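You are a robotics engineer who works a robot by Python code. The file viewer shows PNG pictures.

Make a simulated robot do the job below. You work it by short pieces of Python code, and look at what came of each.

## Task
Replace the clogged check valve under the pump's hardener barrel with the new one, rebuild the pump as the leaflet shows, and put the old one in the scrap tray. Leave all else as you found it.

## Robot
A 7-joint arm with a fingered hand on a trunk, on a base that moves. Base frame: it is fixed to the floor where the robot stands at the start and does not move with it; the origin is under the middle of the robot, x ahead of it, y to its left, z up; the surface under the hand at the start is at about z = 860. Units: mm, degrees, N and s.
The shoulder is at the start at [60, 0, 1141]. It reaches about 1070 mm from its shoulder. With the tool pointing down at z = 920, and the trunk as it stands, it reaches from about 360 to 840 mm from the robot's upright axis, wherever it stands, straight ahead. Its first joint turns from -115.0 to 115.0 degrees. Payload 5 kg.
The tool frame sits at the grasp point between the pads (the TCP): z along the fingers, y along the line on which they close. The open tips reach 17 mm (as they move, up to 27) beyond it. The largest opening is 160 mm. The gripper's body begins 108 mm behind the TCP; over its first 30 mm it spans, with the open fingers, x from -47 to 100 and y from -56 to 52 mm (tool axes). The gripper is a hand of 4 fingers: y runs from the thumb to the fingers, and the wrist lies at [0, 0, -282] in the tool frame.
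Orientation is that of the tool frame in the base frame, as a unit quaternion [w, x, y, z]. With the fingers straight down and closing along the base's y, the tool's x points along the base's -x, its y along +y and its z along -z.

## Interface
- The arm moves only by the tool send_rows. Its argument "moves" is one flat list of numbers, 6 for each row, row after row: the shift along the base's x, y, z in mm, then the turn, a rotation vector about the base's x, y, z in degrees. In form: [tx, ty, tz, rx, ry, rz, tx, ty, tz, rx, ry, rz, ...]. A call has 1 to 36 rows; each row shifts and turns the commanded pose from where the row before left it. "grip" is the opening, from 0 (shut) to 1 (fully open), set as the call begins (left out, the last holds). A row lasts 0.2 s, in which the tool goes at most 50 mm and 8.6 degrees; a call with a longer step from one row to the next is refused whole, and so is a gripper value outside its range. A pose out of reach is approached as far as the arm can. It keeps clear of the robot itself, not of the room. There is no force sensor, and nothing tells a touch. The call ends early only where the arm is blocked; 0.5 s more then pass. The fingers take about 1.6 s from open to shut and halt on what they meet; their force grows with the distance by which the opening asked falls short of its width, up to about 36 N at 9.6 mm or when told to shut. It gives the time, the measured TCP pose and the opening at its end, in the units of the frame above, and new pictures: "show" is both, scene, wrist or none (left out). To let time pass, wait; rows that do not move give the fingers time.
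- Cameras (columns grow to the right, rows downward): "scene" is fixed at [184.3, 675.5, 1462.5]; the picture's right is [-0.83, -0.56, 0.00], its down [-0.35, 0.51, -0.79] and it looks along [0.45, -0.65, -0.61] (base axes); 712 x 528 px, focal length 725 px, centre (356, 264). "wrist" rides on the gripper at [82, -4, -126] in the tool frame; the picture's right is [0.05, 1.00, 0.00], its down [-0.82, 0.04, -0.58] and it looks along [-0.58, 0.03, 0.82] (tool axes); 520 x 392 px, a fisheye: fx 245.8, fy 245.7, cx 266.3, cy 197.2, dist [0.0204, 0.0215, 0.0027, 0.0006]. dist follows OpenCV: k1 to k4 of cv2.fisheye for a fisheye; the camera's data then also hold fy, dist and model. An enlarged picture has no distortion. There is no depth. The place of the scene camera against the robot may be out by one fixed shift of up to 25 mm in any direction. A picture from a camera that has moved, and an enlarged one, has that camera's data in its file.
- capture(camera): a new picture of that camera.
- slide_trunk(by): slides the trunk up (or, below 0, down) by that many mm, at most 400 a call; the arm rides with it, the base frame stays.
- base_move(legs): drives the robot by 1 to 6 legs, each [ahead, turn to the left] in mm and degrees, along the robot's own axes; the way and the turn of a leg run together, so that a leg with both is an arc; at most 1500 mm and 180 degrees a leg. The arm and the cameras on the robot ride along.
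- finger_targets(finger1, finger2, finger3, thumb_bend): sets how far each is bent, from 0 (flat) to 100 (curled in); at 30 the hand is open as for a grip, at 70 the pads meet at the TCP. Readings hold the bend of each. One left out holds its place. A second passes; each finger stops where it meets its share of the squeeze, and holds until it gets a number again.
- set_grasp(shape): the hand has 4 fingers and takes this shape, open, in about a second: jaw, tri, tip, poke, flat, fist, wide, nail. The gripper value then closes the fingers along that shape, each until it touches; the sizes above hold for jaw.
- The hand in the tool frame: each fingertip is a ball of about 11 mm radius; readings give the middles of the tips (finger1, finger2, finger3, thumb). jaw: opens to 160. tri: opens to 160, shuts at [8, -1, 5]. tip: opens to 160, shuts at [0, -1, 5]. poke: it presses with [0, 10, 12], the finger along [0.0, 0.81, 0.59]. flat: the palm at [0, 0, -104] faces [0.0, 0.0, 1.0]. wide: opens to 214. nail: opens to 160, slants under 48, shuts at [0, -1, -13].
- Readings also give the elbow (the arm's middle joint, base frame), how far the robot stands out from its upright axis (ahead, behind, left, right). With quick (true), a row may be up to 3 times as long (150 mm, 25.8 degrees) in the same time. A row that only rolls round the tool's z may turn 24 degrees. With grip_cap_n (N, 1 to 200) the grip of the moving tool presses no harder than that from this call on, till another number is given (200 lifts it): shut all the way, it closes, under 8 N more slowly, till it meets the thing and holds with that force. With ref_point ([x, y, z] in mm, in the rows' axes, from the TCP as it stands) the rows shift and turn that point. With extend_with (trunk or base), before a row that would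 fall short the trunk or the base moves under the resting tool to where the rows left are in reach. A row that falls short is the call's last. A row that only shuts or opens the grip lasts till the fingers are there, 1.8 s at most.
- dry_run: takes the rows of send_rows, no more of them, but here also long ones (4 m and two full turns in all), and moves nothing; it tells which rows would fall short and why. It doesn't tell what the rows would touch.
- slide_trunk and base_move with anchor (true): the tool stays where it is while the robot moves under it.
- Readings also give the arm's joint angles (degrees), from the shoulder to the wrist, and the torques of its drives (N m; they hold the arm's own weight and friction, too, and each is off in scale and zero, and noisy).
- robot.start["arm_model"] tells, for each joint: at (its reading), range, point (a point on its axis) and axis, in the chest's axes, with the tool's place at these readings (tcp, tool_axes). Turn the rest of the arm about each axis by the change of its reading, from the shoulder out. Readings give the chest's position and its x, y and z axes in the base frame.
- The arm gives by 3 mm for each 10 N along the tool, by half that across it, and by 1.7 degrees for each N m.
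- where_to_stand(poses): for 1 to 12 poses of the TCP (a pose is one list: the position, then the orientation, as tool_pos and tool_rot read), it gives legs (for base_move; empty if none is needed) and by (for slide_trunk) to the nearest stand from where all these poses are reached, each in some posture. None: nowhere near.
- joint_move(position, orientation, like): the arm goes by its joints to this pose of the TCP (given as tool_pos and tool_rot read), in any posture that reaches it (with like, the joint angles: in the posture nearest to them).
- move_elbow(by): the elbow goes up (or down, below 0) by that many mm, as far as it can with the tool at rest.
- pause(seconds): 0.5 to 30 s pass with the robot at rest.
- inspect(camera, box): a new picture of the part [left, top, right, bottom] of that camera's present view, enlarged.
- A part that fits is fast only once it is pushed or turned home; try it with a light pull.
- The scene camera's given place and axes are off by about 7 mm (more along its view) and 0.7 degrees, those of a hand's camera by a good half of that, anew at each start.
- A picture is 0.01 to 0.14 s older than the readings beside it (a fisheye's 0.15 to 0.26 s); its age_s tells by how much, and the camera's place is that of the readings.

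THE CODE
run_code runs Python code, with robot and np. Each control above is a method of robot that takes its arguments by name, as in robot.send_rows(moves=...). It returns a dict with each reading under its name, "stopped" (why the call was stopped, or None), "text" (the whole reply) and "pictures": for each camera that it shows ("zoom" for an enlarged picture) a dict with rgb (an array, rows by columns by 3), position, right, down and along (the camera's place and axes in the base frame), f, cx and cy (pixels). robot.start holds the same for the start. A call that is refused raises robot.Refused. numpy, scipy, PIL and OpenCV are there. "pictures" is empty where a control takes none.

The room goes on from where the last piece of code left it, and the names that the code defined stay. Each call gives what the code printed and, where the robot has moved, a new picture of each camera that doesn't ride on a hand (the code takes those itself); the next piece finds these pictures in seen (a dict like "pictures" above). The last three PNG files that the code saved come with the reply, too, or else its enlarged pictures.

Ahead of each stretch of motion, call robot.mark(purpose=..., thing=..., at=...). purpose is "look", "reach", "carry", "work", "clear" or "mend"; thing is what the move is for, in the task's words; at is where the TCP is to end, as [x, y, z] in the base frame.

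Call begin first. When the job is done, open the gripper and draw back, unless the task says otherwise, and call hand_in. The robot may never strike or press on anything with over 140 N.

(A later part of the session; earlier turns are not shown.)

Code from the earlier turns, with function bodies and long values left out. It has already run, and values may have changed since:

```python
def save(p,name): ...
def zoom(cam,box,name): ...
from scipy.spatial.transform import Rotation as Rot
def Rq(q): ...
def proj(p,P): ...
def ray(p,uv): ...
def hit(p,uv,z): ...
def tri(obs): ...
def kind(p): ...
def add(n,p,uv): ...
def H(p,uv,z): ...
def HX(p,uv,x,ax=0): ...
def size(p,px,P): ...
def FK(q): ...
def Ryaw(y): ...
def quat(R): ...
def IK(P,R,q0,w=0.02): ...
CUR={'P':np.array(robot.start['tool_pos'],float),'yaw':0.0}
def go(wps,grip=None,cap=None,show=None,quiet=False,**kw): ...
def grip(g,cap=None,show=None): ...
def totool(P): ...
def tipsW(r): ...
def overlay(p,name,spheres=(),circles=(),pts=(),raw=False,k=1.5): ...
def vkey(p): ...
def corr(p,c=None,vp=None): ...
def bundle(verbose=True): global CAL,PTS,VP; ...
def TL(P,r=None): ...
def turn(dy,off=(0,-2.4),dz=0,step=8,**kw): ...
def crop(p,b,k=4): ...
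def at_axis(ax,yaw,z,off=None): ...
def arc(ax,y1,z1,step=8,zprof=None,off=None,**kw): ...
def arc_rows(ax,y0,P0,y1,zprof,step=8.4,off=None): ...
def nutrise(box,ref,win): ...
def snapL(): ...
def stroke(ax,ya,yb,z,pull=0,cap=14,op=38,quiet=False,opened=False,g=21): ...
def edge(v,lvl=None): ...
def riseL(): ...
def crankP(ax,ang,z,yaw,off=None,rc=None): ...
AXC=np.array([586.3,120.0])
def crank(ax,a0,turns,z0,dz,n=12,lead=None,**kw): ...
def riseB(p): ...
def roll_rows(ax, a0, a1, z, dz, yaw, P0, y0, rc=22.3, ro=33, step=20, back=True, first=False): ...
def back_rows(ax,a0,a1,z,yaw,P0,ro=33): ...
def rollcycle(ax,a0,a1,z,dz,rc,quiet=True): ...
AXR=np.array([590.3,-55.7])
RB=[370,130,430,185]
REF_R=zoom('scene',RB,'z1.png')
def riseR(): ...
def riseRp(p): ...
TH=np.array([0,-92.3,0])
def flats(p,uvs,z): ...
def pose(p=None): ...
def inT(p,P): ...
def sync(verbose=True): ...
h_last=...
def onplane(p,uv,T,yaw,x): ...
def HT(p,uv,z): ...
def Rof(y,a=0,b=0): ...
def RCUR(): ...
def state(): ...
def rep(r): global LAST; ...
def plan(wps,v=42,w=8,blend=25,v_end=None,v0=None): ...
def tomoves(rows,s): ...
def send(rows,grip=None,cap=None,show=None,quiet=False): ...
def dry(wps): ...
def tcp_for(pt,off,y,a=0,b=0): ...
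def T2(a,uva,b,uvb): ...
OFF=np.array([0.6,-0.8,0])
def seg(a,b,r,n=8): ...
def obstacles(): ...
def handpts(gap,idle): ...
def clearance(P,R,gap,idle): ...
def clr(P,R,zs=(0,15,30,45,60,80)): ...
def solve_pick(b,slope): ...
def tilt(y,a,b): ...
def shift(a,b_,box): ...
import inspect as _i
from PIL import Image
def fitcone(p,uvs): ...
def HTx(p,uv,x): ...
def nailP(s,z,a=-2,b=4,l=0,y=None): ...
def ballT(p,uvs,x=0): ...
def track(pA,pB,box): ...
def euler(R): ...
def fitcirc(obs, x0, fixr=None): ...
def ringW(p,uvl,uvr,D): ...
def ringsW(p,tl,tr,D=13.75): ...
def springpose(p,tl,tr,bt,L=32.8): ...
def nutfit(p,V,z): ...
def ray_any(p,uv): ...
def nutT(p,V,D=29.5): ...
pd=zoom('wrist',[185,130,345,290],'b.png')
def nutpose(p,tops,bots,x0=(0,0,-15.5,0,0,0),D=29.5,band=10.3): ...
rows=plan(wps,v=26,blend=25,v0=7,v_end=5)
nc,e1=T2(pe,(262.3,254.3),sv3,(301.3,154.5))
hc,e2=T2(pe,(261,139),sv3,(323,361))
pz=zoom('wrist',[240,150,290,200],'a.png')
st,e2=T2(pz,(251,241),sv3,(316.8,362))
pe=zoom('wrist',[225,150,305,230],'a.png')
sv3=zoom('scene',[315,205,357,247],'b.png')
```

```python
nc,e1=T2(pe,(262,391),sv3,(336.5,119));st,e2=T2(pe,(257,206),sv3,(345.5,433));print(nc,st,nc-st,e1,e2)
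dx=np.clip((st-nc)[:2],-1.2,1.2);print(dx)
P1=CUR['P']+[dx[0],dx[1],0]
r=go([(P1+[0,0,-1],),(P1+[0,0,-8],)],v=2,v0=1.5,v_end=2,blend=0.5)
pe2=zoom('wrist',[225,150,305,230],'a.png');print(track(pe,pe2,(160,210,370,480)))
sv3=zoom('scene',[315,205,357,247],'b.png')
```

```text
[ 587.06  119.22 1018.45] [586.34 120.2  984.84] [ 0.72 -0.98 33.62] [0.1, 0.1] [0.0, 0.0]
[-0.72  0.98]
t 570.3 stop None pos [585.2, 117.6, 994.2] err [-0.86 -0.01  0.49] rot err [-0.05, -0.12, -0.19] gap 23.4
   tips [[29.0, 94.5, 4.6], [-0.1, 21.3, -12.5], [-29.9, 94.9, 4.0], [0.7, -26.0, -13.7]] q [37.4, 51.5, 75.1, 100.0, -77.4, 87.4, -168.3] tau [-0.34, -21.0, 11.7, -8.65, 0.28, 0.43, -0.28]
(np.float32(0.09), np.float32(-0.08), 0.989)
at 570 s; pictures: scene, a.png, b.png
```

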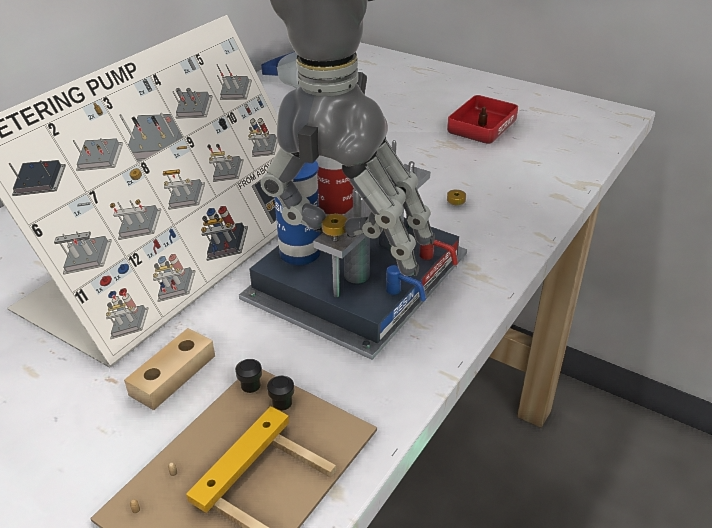

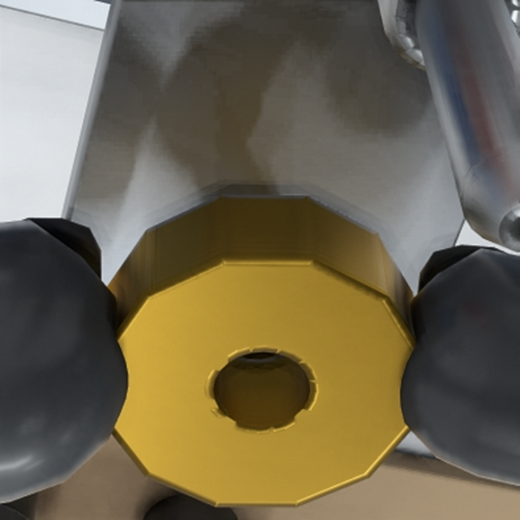

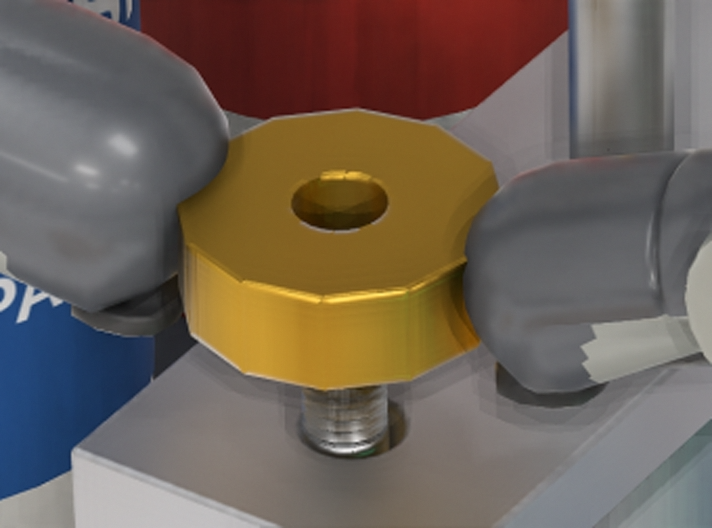

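```python
print(riseL()[0])
r=go([(CUR['P']+[0,0,-6.3],)],v=2,v0=2,v_end=1.2)
pe3=zoom('wrist',[225,150,305,230],'a.png');print(track(pe,pe3,(160,210,370,480)),riseL()[0])
sv3=zoom('scene',[315,205,357,247],'b.png')
```

```text
8.95
t 571.2 stop None pos [584.4, 117.7, 988.8] err [-1.66  0.09  1.39] rot err [-0.05, -0.12, -0.19] gap 23.3
   tips [[29.0, 94.5, 4.6], [-0.1, 21.3, -12.5], [-29.9, 94.9, 4.0], [0.7, -26.0, -13.7]] q [37.2, 51.9, 74.7, 100.2, -77.6, 86.8, -167.8] tau [0.82, -20.89, 11.55, -8.48, 0.23, 0.18, -0.21]
(np.float32(-0.82), np.float32(-0.04), 0.888) 4.62
at 571 s; pictures: scene, a.png, b.png
```

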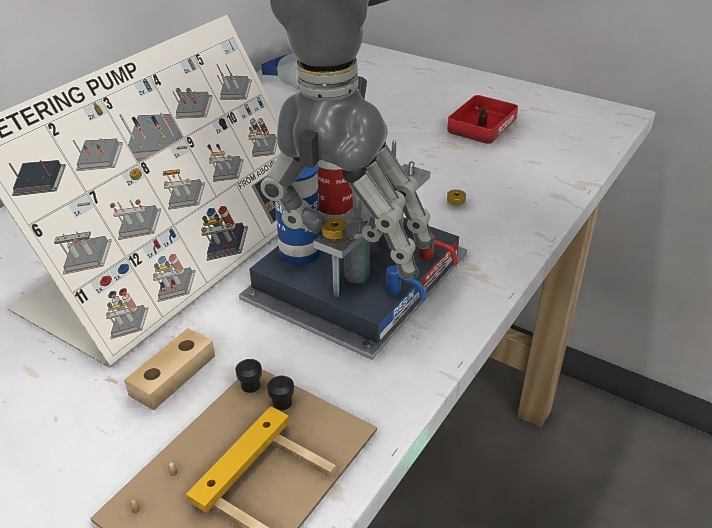

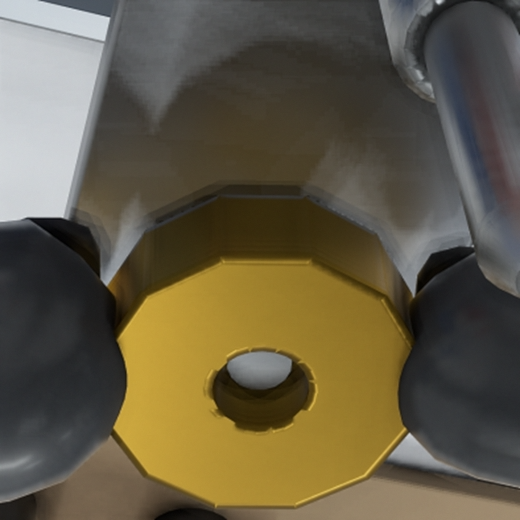

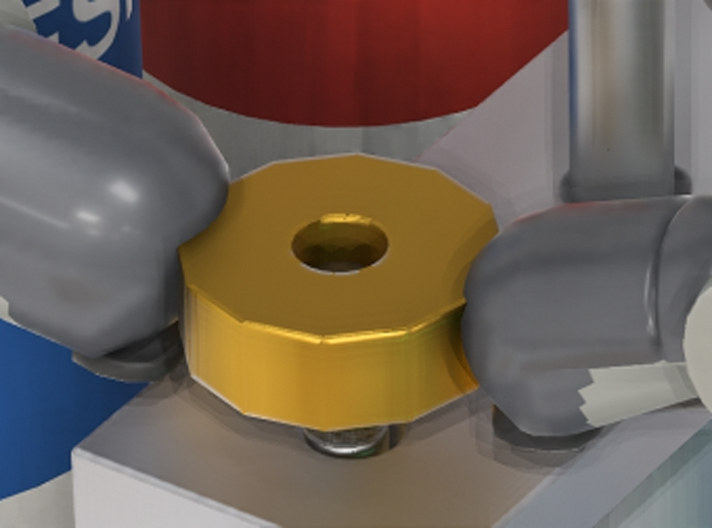

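```python
robot.mark(purpose='work',thing='left brass nut',at=CUR['P'].tolist())
axL=CUR['P']+RCUR().apply([-0.3,-0.5,-10])
Pt=tcp_for(axL,[-0.3,-0.5,-10],90,-1.5,0)
r=go([(Pt+[0,0,0.2],90)],w=5,v=10)
print(riseL()[0])
robot.mark(purpose='clear',thing='left brass nut',at=[580,120,1075])
r=grip(39)
print(riseL()[0])
r=go([(CUR['P']+[-1,0,25],)],v=14,v0=5,v_end=12,quiet=True)
robot.mark(purpose='reach',thing='right brass nut',at=[590.8,-205.5,858])
wps=[((578,118,1085),86),((585,-150,1085),58),((590.8,-205.5,985),55),((590.8,-205.5,886),)]
rows=plan(wps,v=40,blend=25,v0=16,v_end=7)
mv,_=tomoves(rows,state());d=robot.dry_run(moves=mv)['text'];print(len(rows),d)
if d.startswith('every'):
    r=send(rows)
    pa=zoom('wrist',[185,110,345,270],'a.png')
    h_,im=riseL();print(h_);Image.fromarray(im).save('b.png')
```

```text
t 572.6 stop None pos [584.2, 118.0, 988.8] err [-1.77  0.21  1.19] rot err [0.0, -0.04, 0.16] gap 23.3
   tips [[29.0, 94.5, 4.6], [-0.1, 21.3, -12.5], [-29.9, 94.9, 4.0], [0.7, -26.0, -13.7]] q [37.6, 52.0, 74.8, 100.3, -77.2, 86.3, -154.3] tau [0.73, -20.37, 10.47, -9.89, -0.34, 0.23, -0.15]
4.58
t 574.1 stop None pos [584.7, 118.7, 988.7] err [-1.27  0.91  1.09] rot err [-0.0, -0.04, 0.0] gap 39.1
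   tips [[30.0, 121.6, -13.2], [-0.3, 29.8, -12.4], [-30.1, 125.0, -15.3], [0.2, -33.0, -14.3]] q [37.6, 52.1, 74.8, 100.3, -77.1, 86.2, -154.3] tau [0.08, -20.45, 11.18, -7.92, 0.26, 0.36, -0.2]
4.59
17 every row is in reach
fingertips at the last pose, as now bent (base frame): [[472.0, -158.0, 904.0], [566.0, -188.0, 899.0], [505.0, -109.0, 904.0], [618.0, -224.0, 899.0]]
t 578.9 stop None pos [590.4, -204.5, 886.1] err [-0.4  1.   0.1] rot err [0.1, -0.09, 0.18] gap 39.1
   tips [[29.7, 124.7, -15.5], [-0.3, 29.8, -12.4], [-30.1, 125.0, -15.3], [0.2, -33.0, -14.3]] q [64.1, 60.0, 64.3, 97.0, -80.3, 76.8, -148.4] tau [0.06, -24.18, 11.2, -7.07, 0.25, 0.4, -0.17]
4.75
at 579 s; pictures: scene, a.png, b.png
```

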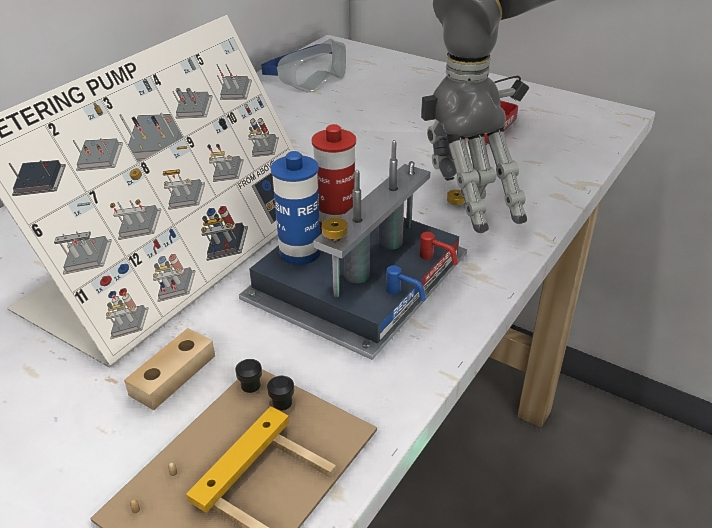

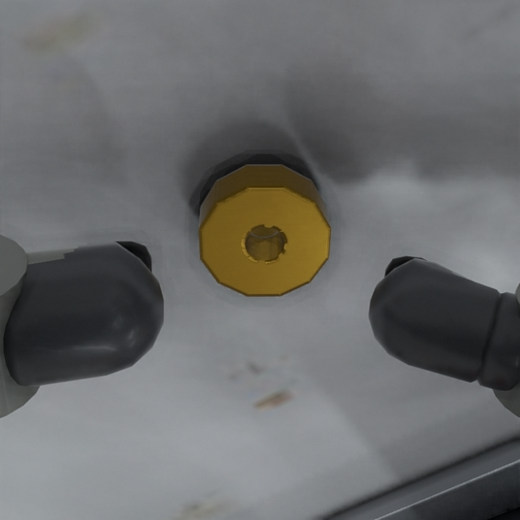

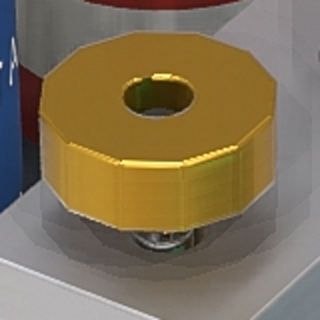

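```python
V=[(200,228),(217,202),(247,187),(286,187),(315,204),(330,231),(329,260),(309,284),(278,296),(247,296),(218,283),(200,258)]
c,ph=nutT(pa,V);print(c,ph,pose(pa)[0],CUR['P'])
Xn=CUR['P']+RCUR().apply(c);print(Xn,nutfit(pa,V,874))
sv4=zoom('scene',[436,180,478,215],'b.png')
```

```text
[ 0.03  0.43 11.02] -1.6142327639881984 [ 591.95 -203.49  885.38] [ 590.8 -205.5  886. ]
[ 590.19 -205.12  875.  ] (array([ 591.43, -202.89,  874.  ]), np.float64(29.594319150187115), np.float64(26.34169370684696))
at 579 s; pictures: b.png
```

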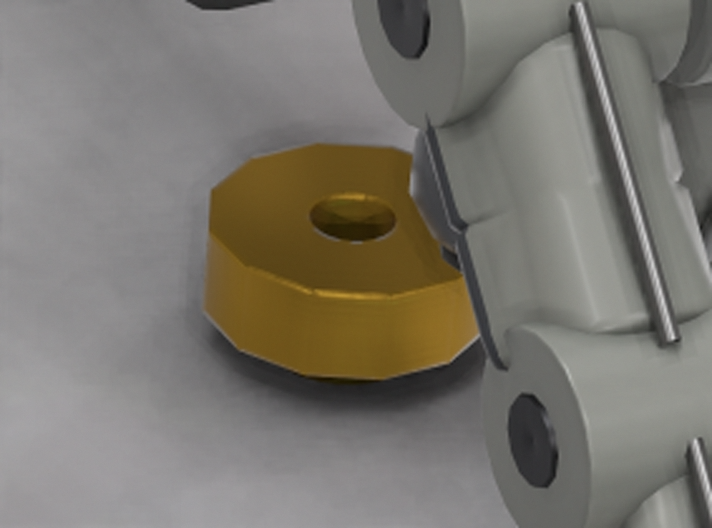

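```python
X,e_=T2(pa,(265,243),sv4,(353,217));print(X,e_,inT(pa,X))
Pg=tcp_for(Xn,[0,1.0,-16.8],56.3,-1.5,0);print(Pg)
r=go([(Pg+[0,0,14],56.3),(Pg,)],v=8,v0=5,v_end=2,blend=4)
pa=zoom('wrist',[185,130,345,290],'a.png')
```

```text
[ 591.6  -203.32  874.64] [0.6, 0.6] [ 0.05  0.1  10.75]
[ 590.66 -205.43  858.18]
t 580.6 stop None pos [590.4, -204.8, 859.3] err [-0.26  0.63  1.12] rot err [-0.04, -0.3, -0.25] gap 39.2
   tips [[29.7, 124.7, -15.5], [-0.3, 29.8, -12.4], [-30.1, 125.0, -15.3], [0.2, -33.0, -14.3]] q [63.3, 61.9, 62.3, 97.3, -81.5, 74.1, -147.5] tau [0.25, -24.15, 11.5, -5.38, 0.38, 0.56, -0.16]
at 581 s; pictures: scene, a.png
```

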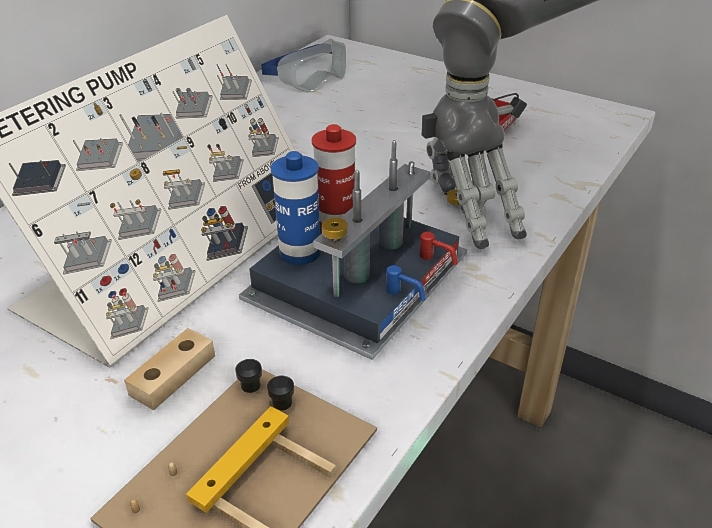

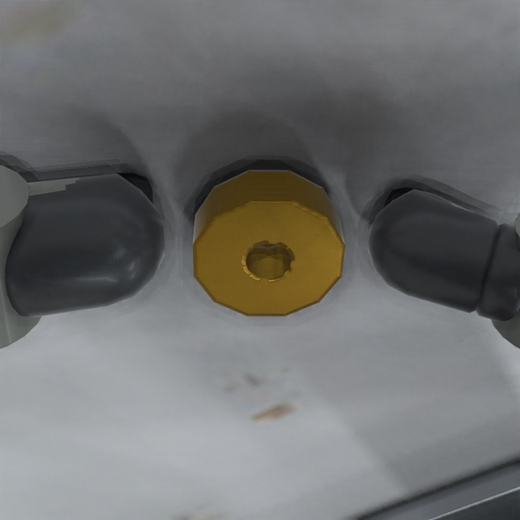

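```python
V=[(194,243),(214,216),(248,201),(293,202),(327,219),(344,247),(341,279),(319,303),(285,316),(248,316),(214,302),(195,275)]
c,ph=nutT(pa,V);print(c,ph)
d=RCUR().apply([c[0]+0.1,c[1]-0.8,0]);d[2]=0;print(d)
r=send(np.array([np.r_[d,0]]+[np.zeros(4)]*4),grip=0,cap=10)
pb=zoom('wrist',[185,130,345,290],'a.png')
robot.mark(purpose='carry',thing='right brass nut',at=[590.3,-55.7,990])
r=go([(CUR['P']+[0,0,16],)],v=4,v0=3,v_end=3)
pc=zoom('wrist',[185,130,345,290],'b.png');print(track(pb,pc,(215,195,320,290)))
pz=zoom('wrist',[225,160,305,240],'c.png')
```

```text
[ -1.62   1.15 -16.95] -1.3645920080593825
[0.55 1.45 0.  ]
t 582.1 stop None pos [589.8, -203.9, 859.3] err [-1.41  0.07  1.12] rot err [0.25, 0.12, -0.25] gap 24.8
   tips [[30.0, 114.2, -6.1], [0.3, 20.9, -12.4], [-29.9, 114.4, -6.1], [0.2, -27.0, -15.0]] q [63.2, 61.9, 62.3, 97.2, -81.2, 74.5, -147.8] tau [-0.22, -22.52, 11.19, -8.6, -0.29, -0.25, -0.17]
t 583.4 stop None pos [590.7, -203.1, 874.5] err [-0.51  0.87  0.32] rot err [0.06, -0.25, -0.2] gap 23.4
   tips [[30.3, 95.1, 3.4], [0.3, 20.9, -12.4], [-29.8, 95.2, 3.8], [-0.3, -26.1, -15.6]] q [63.9, 61.1, 63.8, 97.3, -81.3, 76.0, -148.4] tau [0.42, -24.06, 10.75, -6.89, 0.25, 0.31, -0.18]
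(np.float32(5.12), np.float32(-1.96), 0.88)
at 583 s; pictures: scene, a.png, b.png, c.png
```

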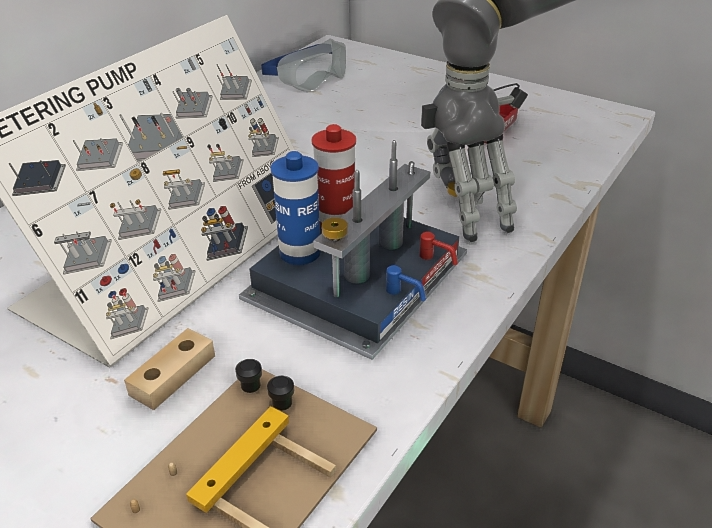

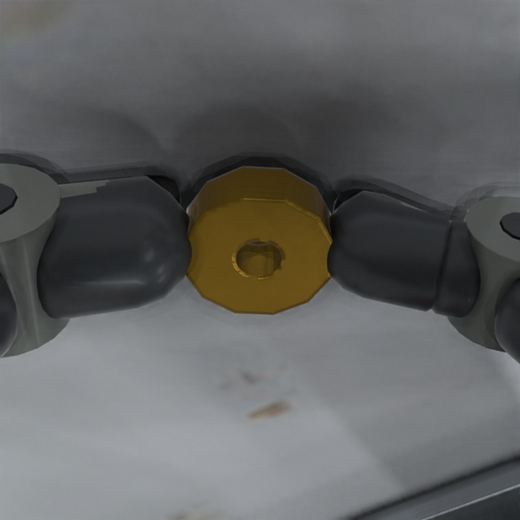

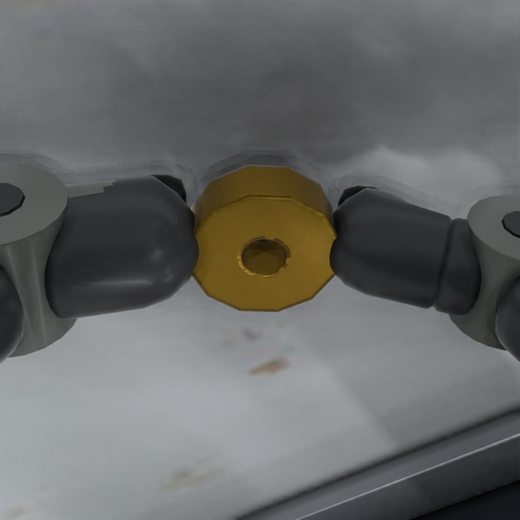

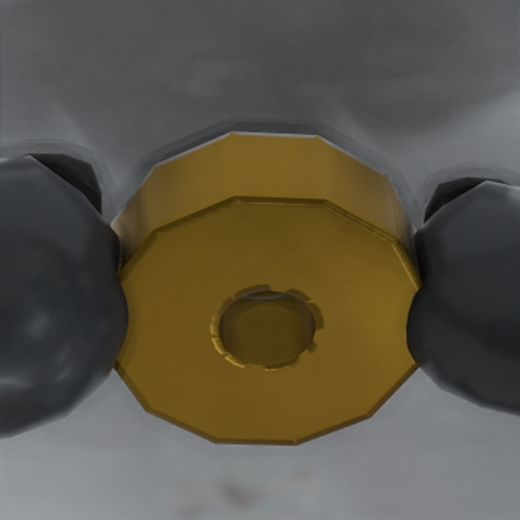

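```python
v,e_=nutpose(pz,[(0,(327,200)),(-1,(235,197)),(1,(395,240)),(-2,(156,229)),(5,(295,443)),(6,(216,442)),(4,(370,417)),(7,(150,409))],[(0,(320,136)),(-1,(232,131)),(1,(385,174)),(-2,(156,164))]);print(v,e_)
NUT_T=v[:3]+Rot.from_rotvec(np.radians(v[3:6])).apply([0,0,14.5]);print(NUT_T)
Pp=tcp_for([590.6,-57.0,1006],NUT_T,78,-1.5,0);print(Pp)
wps=[((590,-200,985),60),((590,-130,1035),72),((Pp[0],Pp[1],1035),78),(Pp,)]
rows=plan(wps,v=24,blend=18,v0=7,v_end=5)
mv,_=tomoves(rows,state());d=robot.dry_run(moves=mv)['text'];print(len(rows),d)
if d.startswith('every'):
    r=send(rows)
    pe=zoom('wrist',[225,140,305,220],'a.png')
    sv3=zoom('scene',[392,142,434,184],'b.png')
```

```text
[ -0.99   0.3  -16.18   1.91   0.63   1.29] 2.3613081142394776
[-0.83 -0.18 -1.69]
[ 590.21  -57.77 1004.32]
16 every row is in reach
fingertips at the last pose, as now bent (base frame): [[491.0, -67.0, 1003.0], [570.0, -53.0, 1017.0], [503.0, -8.0, 1003.0], [616.0, -62.0, 1019.0]]
t 586.9 stop None pos [591.2, -55.8, 1006.1] err [0.99 1.97 1.78] rot err [-0.07, 0.06, -0.18] gap 23.0
   tips [[30.1, 94.6, 5.2], [0.3, 20.9, -12.4], [-29.7, 94.9, 5.0], [-0.3, -26.1, -15.6]] q [56.9, 49.5, 75.2, 100.3, -75.1, 87.1, -162.0] tau [-0.55, -19.96, 10.91, -8.75, 0.23, 0.35, -0.21]
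at 587 s; pictures: scene, a.png, b.png
```

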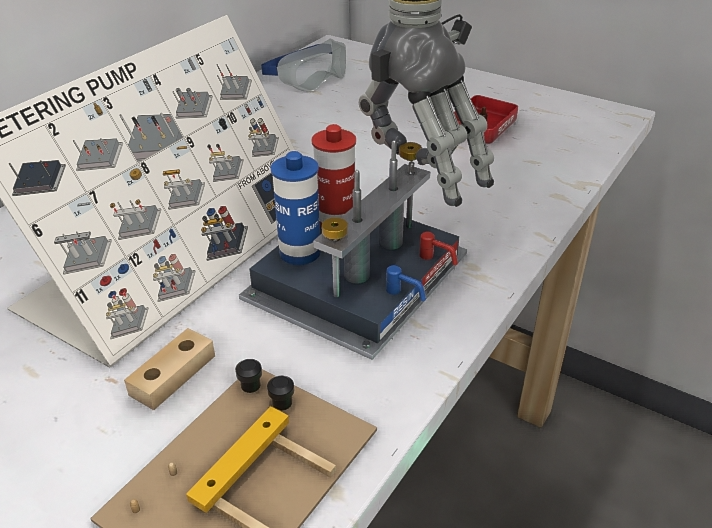

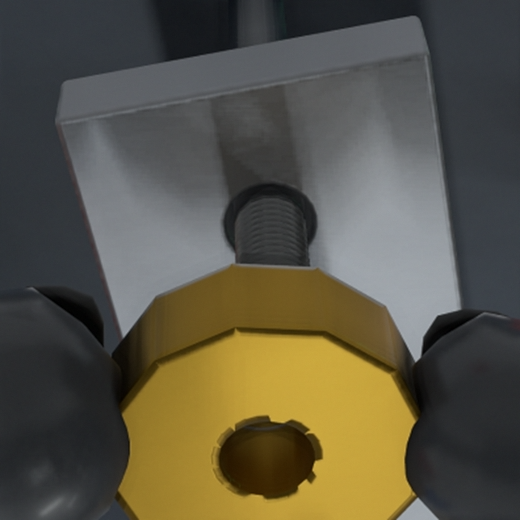

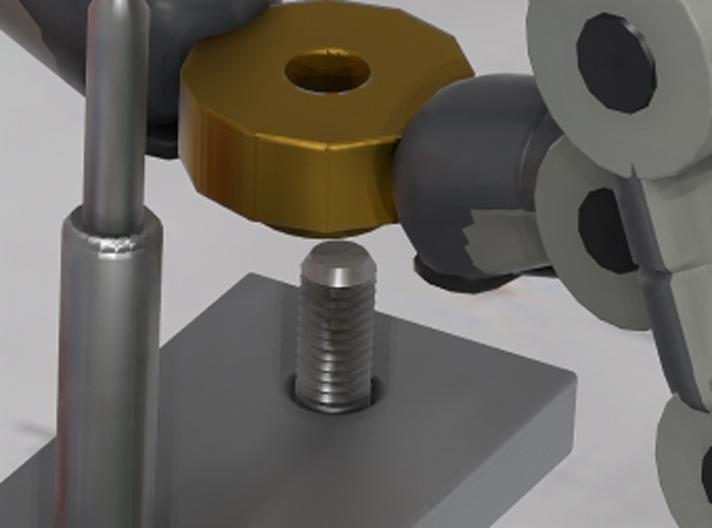

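```python
nc,e1=T2(pe,(267,457),sv3,(327.5,70));st,e2=T2(pe,(271,227),sv3,(333,391));print(nc,st,nc-st,e1,e2,inT(pe,nc))
dx=(st-nc)[:2];print(dx)
r=go([(CUR['P']+[dx[0],dx[1],-4.0],)],v=2.5,v0=2.5,v_end=1.5)
pe=zoom('wrist',[225,140,305,220],'a.png')
sv3=zoom('scene',[392,142,434,184],'b.png')
```

```text
[ 591.11  -54.93 1022.41] [589.41 -56.64 984.59] [ 1.7   1.71 37.82] [1.2, 1.2] [1.4, 1.4] [ -1.52  -0.73 -16.43]
[-1.7  -1.71]
t 587.8 stop None pos [588.9, -57.6, 1001.1] err [0.39 1.88 0.78] rot err [-0.18, -0.18, -0.18] gap 23.0
   tips [[30.1, 94.6, 5.2], [0.3, 20.9, -12.4], [-29.7, 94.9, 5.0], [-0.3, -26.1, -15.6]] q [57.3, 49.6, 75.2, 101.0, -75.1, 86.4, -161.7] tau [-0.39, -19.69, 10.09, -9.43, 0.22, 0.36, -0.08]
at 588 s; pictures: scene, a.png, b.png
```

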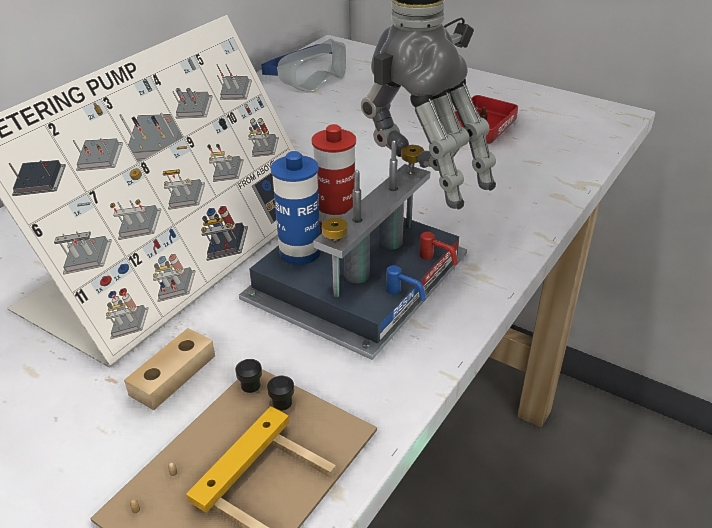

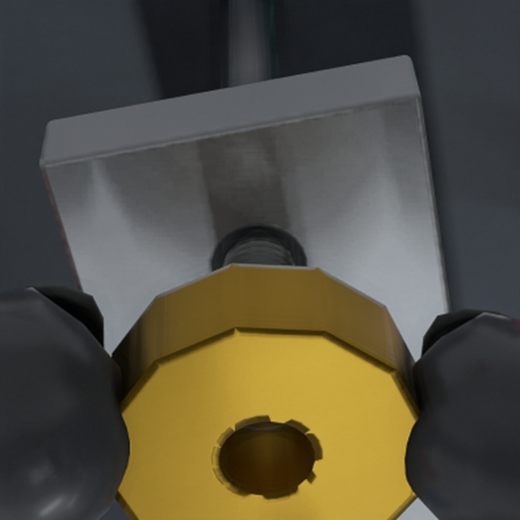

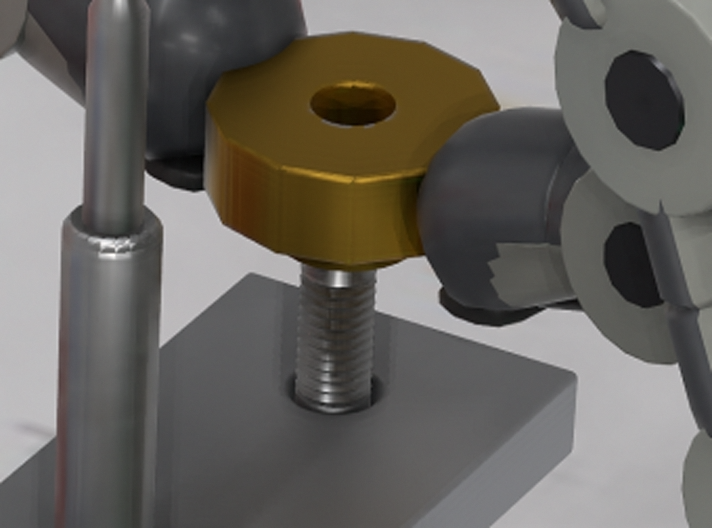

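```python
nc,e1=T2(pe,(267,457),sv3,(353,104));st,e2=T2(pe,(258.5,271),sv3,(333,391));print(nc,st,nc-st,e1,e2,inT(pe,nc))
dx=np.clip((st-nc)[:2],-1.2,1.2)*0.85;print(dx)
P1=CUR['P']+[dx[0],dx[1],0]
r=go([(P1+[0,0,-0.8],),(P1+[0,0,-7.5],)],v=2,v0=1.2,v_end=2,blend=0.5)
pe2=zoom('wrist',[225,140,305,220],'a.png');print(track(pe,pe2,(160,280,370,510)))
sv3=zoom('scene',[392,142,434,184],'b.png')
```

```text
[ 589.18  -56.24 1018.72] [589.34 -55.43 985.4 ] [-0.16 -0.82 33.32] [0.7, 0.7] [0.8, 0.8] [ -1.45  -0.36 -16.07]
[0.13 0.69]
t 589.1 stop None pos [587.8, -58.1, 993.8] err [-0.84  0.68  0.98] rot err [-0.07, 0.05, -0.09] gap 22.5
   tips [[30.1, 94.6, 5.2], [0.0, 20.3, -12.8], [-29.7, 94.9, 5.0], [-0.1, -26.5, -14.1]] q [57.0, 50.2, 74.6, 101.4, -75.4, 85.5, -160.9] tau [-0.81, -19.06, 10.97, -9.48, 0.26, 0.33, -0.21]
(np.float32(-8.74), np.float32(-4.03), 0.969)
at 589 s; pictures: scene, a.png, b.png
```

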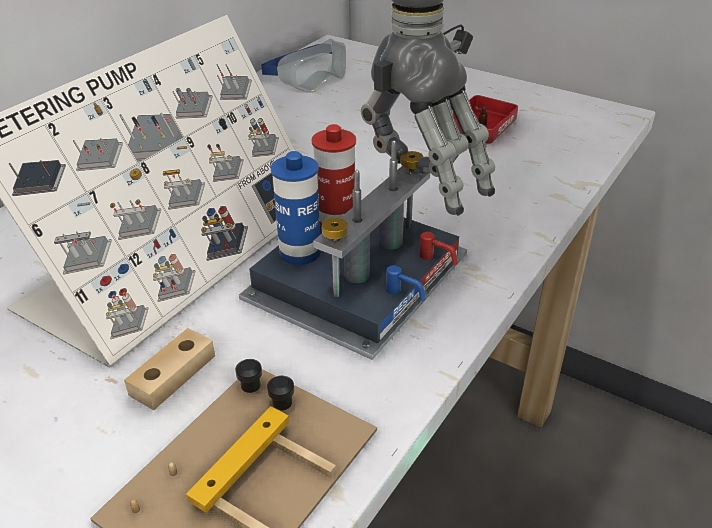

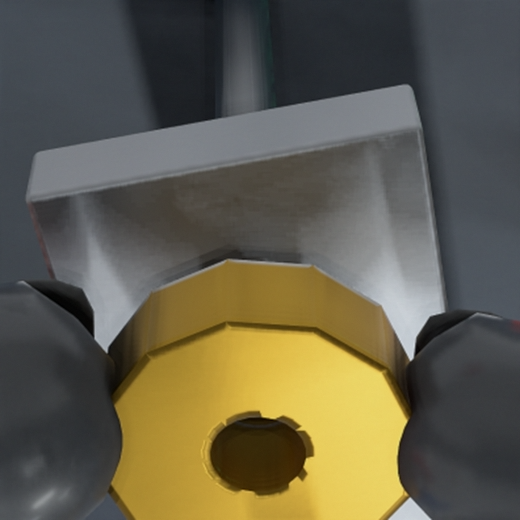

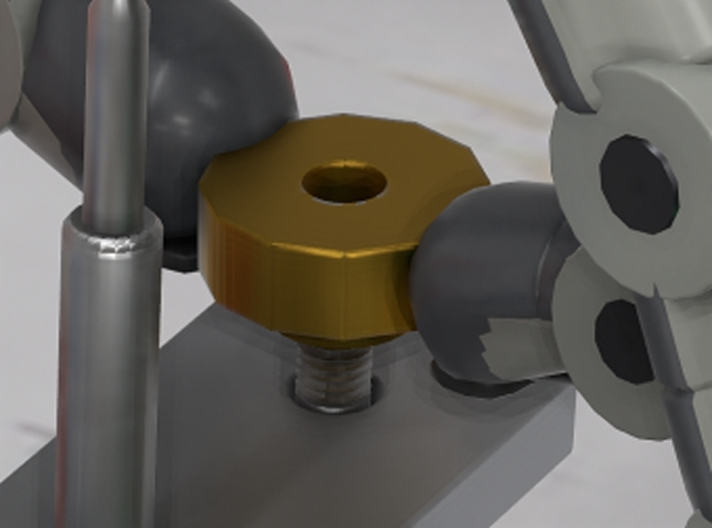

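```python
r=go([(CUR['P']+[0.7,0,-5.6],)],v=2,v0=2,v_end=1.2)
pe3=zoom('wrist',[225,140,305,220],'a.png');print(track(pe2,pe3,(160,280,370,510)))
robot.mark(purpose='work',thing='right brass nut',at=CUR['P'].tolist())
off=[-0.9,-0.6,-10]
axR=CUR['P']+RCUR().apply(off);print(axR)
Pt=tcp_for(axR,off,44,-1.5,0);Pm=tcp_for(axR,off,61,-1.5,0)
r=go([(Pm,61),(Pt,44)],w=7,v=10,blend=0.1)
pe4=zoom('wrist',[225,140,305,220],'c.png')
robot.mark(purpose='clear',thing='right brass nut',at=[560,-45,1030])
r=grip(38)
sv3=zoom('scene',[392,142,434,184],'b.png')
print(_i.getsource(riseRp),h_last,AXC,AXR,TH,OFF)
```

```text
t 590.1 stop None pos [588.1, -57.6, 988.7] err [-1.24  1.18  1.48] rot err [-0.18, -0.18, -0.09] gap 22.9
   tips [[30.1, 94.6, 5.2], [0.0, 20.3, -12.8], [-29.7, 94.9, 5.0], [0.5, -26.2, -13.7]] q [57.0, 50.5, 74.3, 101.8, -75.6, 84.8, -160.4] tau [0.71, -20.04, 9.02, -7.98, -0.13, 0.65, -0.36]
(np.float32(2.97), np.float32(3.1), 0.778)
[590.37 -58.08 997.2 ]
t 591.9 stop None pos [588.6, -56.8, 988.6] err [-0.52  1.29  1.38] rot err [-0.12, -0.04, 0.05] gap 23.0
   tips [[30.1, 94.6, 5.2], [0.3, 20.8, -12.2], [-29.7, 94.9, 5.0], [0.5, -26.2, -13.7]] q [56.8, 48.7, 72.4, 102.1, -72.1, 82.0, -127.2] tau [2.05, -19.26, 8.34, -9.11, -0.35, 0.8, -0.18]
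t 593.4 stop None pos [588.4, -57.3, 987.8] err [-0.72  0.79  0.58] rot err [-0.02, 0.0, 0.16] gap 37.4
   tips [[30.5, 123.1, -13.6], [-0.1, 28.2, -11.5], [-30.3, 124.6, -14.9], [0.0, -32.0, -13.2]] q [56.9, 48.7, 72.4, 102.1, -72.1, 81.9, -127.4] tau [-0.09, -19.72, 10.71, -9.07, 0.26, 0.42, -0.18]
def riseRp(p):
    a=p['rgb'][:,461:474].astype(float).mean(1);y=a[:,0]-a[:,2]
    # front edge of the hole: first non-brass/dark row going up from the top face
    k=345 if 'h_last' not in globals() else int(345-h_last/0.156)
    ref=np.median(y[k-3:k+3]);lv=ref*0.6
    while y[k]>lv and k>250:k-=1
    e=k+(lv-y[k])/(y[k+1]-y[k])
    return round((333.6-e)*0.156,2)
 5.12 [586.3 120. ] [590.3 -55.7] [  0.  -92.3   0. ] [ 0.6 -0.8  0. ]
at 593 s; pictures: scene, a.png, c.png, b.png
```

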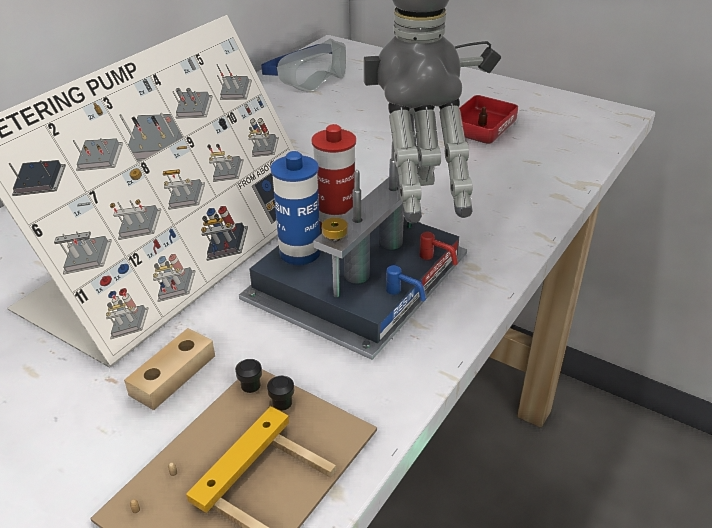

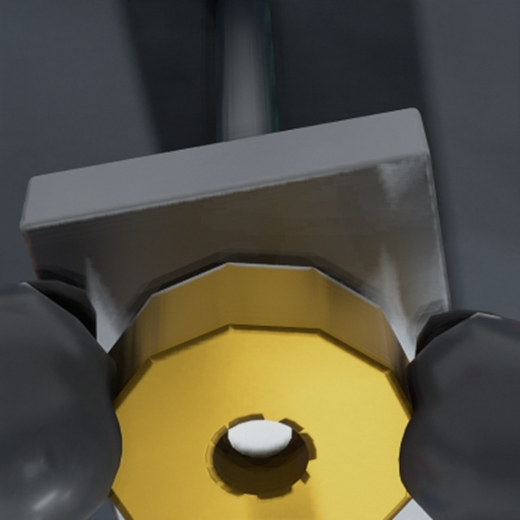

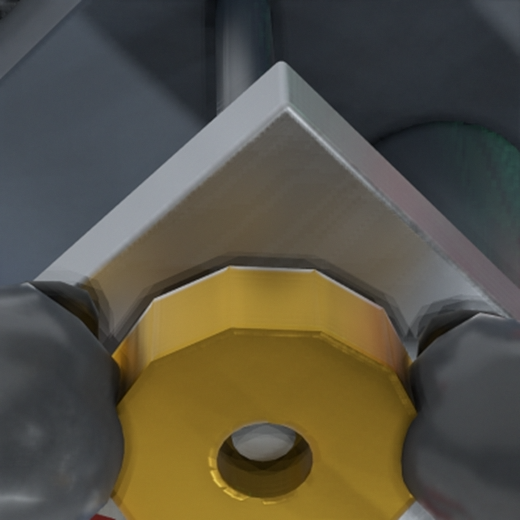

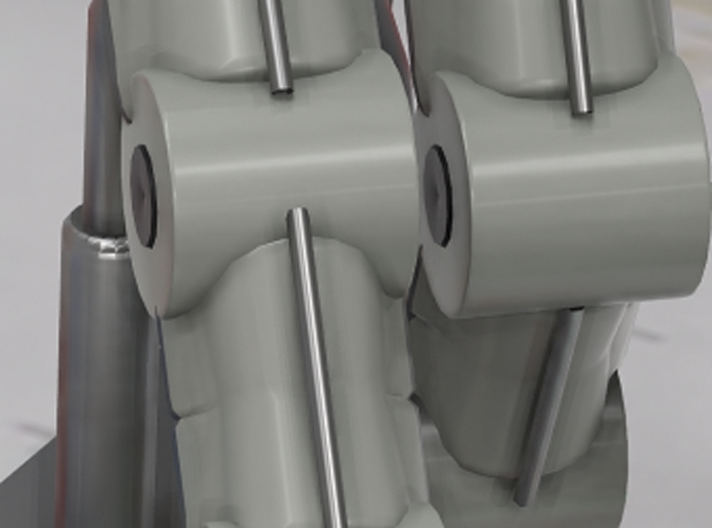

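```python
r=go([(CUR['P']+[0,-1,28],),((565,-50,1032),62,-1,0),((522,-40,1032),75,0,0)],v=20,w=8,blend=10,v0=6,v_end=8)
r=robot.set_grasp(shape='tip');rep(r)
h_last=4.5
h_last,im=riseR();print(h_last);Image.fromarray(im).save('a.png')
z=1002+0.7*4.5
P0=crankP(AXR,380,z,75,rc=31);print(P0)
robot.mark(purpose='work',thing='right brass nut',at=P0.tolist())
r=go([(P0+[0,0,18],),(P0,)],v=14,blend=8,v0=8,v_end=6)
r=rollcycle(AXR,380,195,z,-0.5,19.8,quiet=False)
h_last,im=riseR();print(h_last);Image.fromarray(im).save('b.png')
```

```text
t 595.4 stop None pos [521.5, -38.8, 1033.3] err [-0.5  1.2  1.3] rot err [-0.13, -0.39, 0.21] gap 37.2
   tips [[29.8, 123.8, -15.2], [-0.1, 28.2, -11.5], [-30.0, 125.0, -14.7], [0.0, -32.0, -13.2]] q [68.7, 43.5, 86.2, 113.7, -71.2, 83.4, -153.6] tau [-1.08, -13.59, 9.3, -9.41, 0.14, 0.47, -0.34]
t 596.3 stop None pos [521.9, -39.1, 1032.8] err [-0.1  0.9  0.8] rot err [-0.2, -0.3, 0.05] gap 159.6
   tips [[29.8, 123.8, -15.2], [-0.1, 89.6, 6.5], [-30.0, 125.0, -14.7], [0.6, -89.0, 5.1]] q [68.6, 43.6, 86.0, 113.6, -71.2, 83.6, -153.6] tau [-0.48, -14.52, 9.53, -9.99, 0.3, 0.4, -0.27]
5.07
[ 530.28  -21.21 1005.15]
t 597.7 stop None pos [530.3, -21.9, 1005.6] err [ 0.02 -0.69  0.45] rot err [-0.2, -0.3, -0.02] gap 160.3
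   tips [[29.8, 123.8, -15.2], [0.7, 90.7, 5.7], [-30.0, 125.0, -14.7], [-0.3, -92.8, 4.3]] q [63.7, 45.9, 82.8, 113.8, -73.3, 81.3, -148.9] tau [0.18, -15.5, 10.24, -8.84, 0.25, 0.37, -0.17]
t 601.8 stop None pos [530.5, -21.4, 1004.1] err [ 0.22 -0.19 -0.55] rot err [-0.27, -0.21, -0.02] gap 160.3
   tips [[29.8, 123.8, -15.2], [0.7, 90.7, 5.7], [-30.0, 125.0, -14.7], [-0.3, -92.8, 4.3]] q [63.5, 45.3, 82.2, 114.0, -72.7, 80.6, -148.8] tau [0.11, -14.76, 10.67, -9.13, 0.26, 0.31, -0.2]
4.02
at 602 s; pictures: scene, a.png, b.png
```

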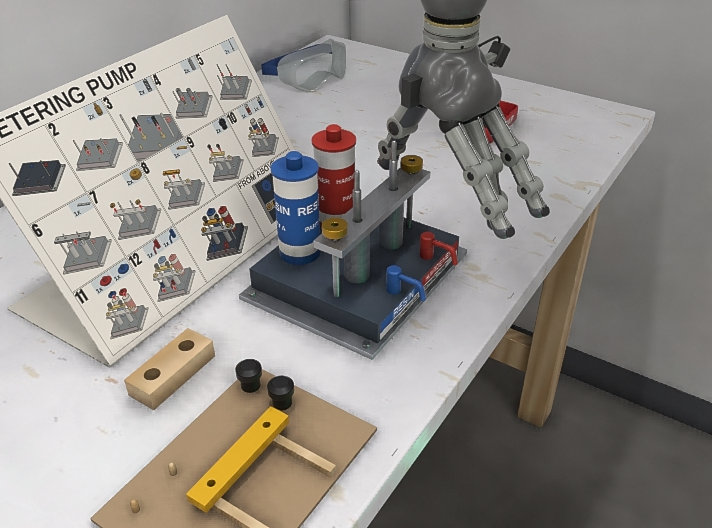

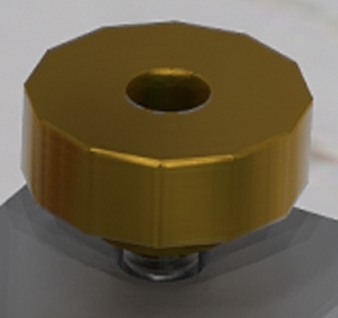

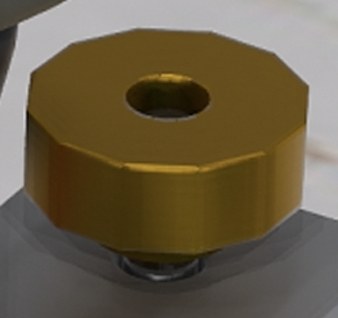

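```python
ims=[]
for i in range(5):
    z=1002+0.7*h_last
    r=rollcycle(AXR,380,195,z,-0.4,19.8)
    h0=h_last;h_last,im=riseR();ims.append(im);print(r['time'],h_last,r['tool_pos'])
    if h0-h_last<0.12 or h_last<0.5: break
Image.fromarray(np.hstack(ims[-3:])).save('b.png')
```

```text
605.8 3.39 [530.3, -22.2, 1005.2]
609.8 2.48 [531.1, -20.6, 1005.8]
613.8 1.76 [529.7, -22.2, 1005.5]
617.8 1.3 [529.6, -21.4, 1006.3]
621.8 0.51 [528.7, -19.6, 1004.1]
at 622 s; pictures: scene, b.png
```

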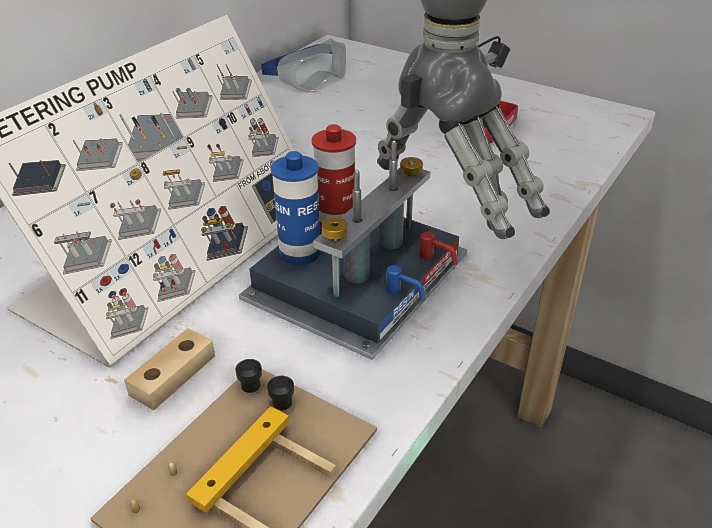

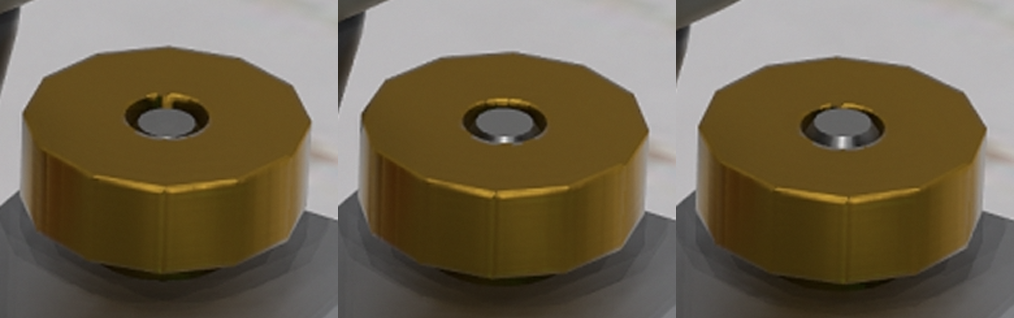

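```python
z=1002+0.7*h_last
r=rollcycle(AXR,380,195,z,-0.3,19.8,quiet=False)
h_last,im=riseR();print(h_last)
pn=robot.inspect(camera='scene',box=RB)['pictures']['zoom']
Image.fromarray(np.hstack([crop(REF_R,(300,200,640,500),2),crop(pn,(300,200,640,500),2)])).save('b.png')
```

```text
t 625.9 stop None pos [530.9, -22.0, 1003.9] err [ 0.62 -0.79  1.84] rot err [-0.11, -0.23, 0.05] gap 160.1
   tips [[29.8, 123.8, -15.2], [0.7, 90.7, 5.7], [-30.0, 125.0, -14.7], [0.0, -92.2, 3.4]] q [63.5, 45.4, 82.3, 113.8, -72.8, 80.8, -148.9] tau [-0.26, -15.5, 10.44, -9.19, 0.4, 0.35, -0.29]
-0.12
at 626 s; pictures: scene, b.png
```

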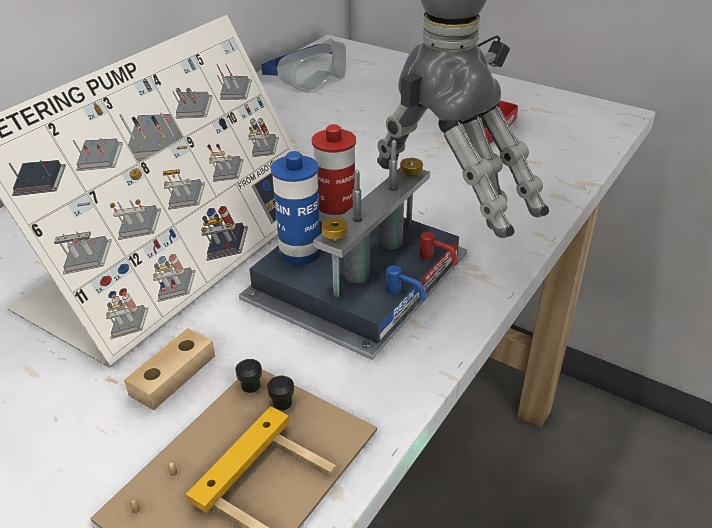

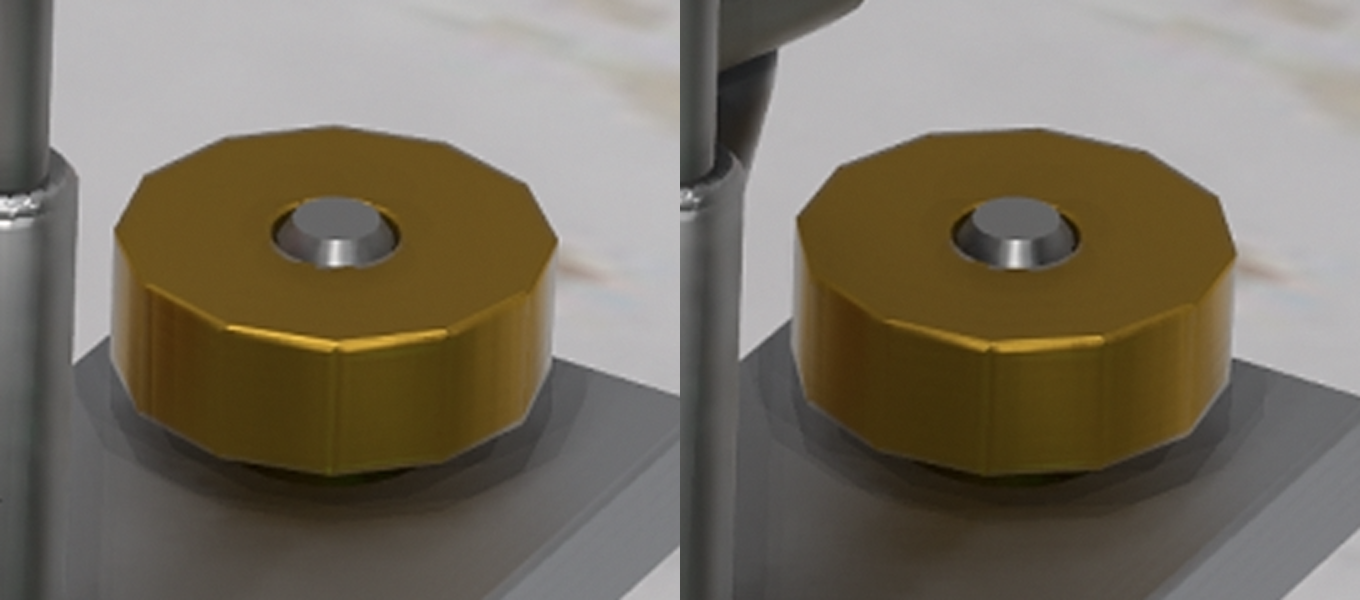

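```python
Pn=at_axis(AXR,69.5,1002.3);print(Pn,CUR)
robot.mark(purpose='work',thing='right brass nut',at=Pn.tolist())
r=go([(Pn+[0,0,1.5],69.5)],grip=40,cap=200,v=14,v0=12,v_end=4)
r=send(np.array([[0,0,-0.5,0]]*3+[[0,0,0,0]]*1),quiet=False)
pz=zoom('wrist',[205,130,325,250],'a.png')
```

```text
[ 589.76  -54.86 1002.3 ] {'P': array([ 530.28,  -21.21, 1002.06]), 'yaw': np.float64(75.0), 'a': np.float64(0.0), 'b': np.float64(0.0)}
t 627.7 stop None pos [588.5, -54.6, 1006.6] err [-1.26  0.26  2.8 ] rot err [0.13, -0.19, 0.14] gap 62.6
   tips [[29.8, 123.8, -15.2], [0.2, 34.0, 5.3], [-30.0, 125.0, -14.7], [-0.2, -52.1, 4.2]] q [58.2, 48.3, 75.7, 102.4, -74.2, 84.1, -152.2] tau [-0.86, -18.84, 10.7, -9.62, 0.22, 0.33, -0.26]
t 629.1 stop None pos [588.8, -55.2, 1005.5] err [-0.96 -0.34  3.2 ] rot err [0.13, -0.19, 0.14] gap 40.3
   tips [[29.3, 121.7, -12.1], [0.0, 30.1, 6.9], [-29.7, 119.8, -9.4], [0.3, -33.1, 3.7]] q [58.1, 48.4, 75.6, 102.5, -74.2, 84.0, -152.1] tau [-1.07, -18.62, 10.71, -9.76, 0.3, 0.37, -0.26]
at 629 s; pictures: scene, a.png
```

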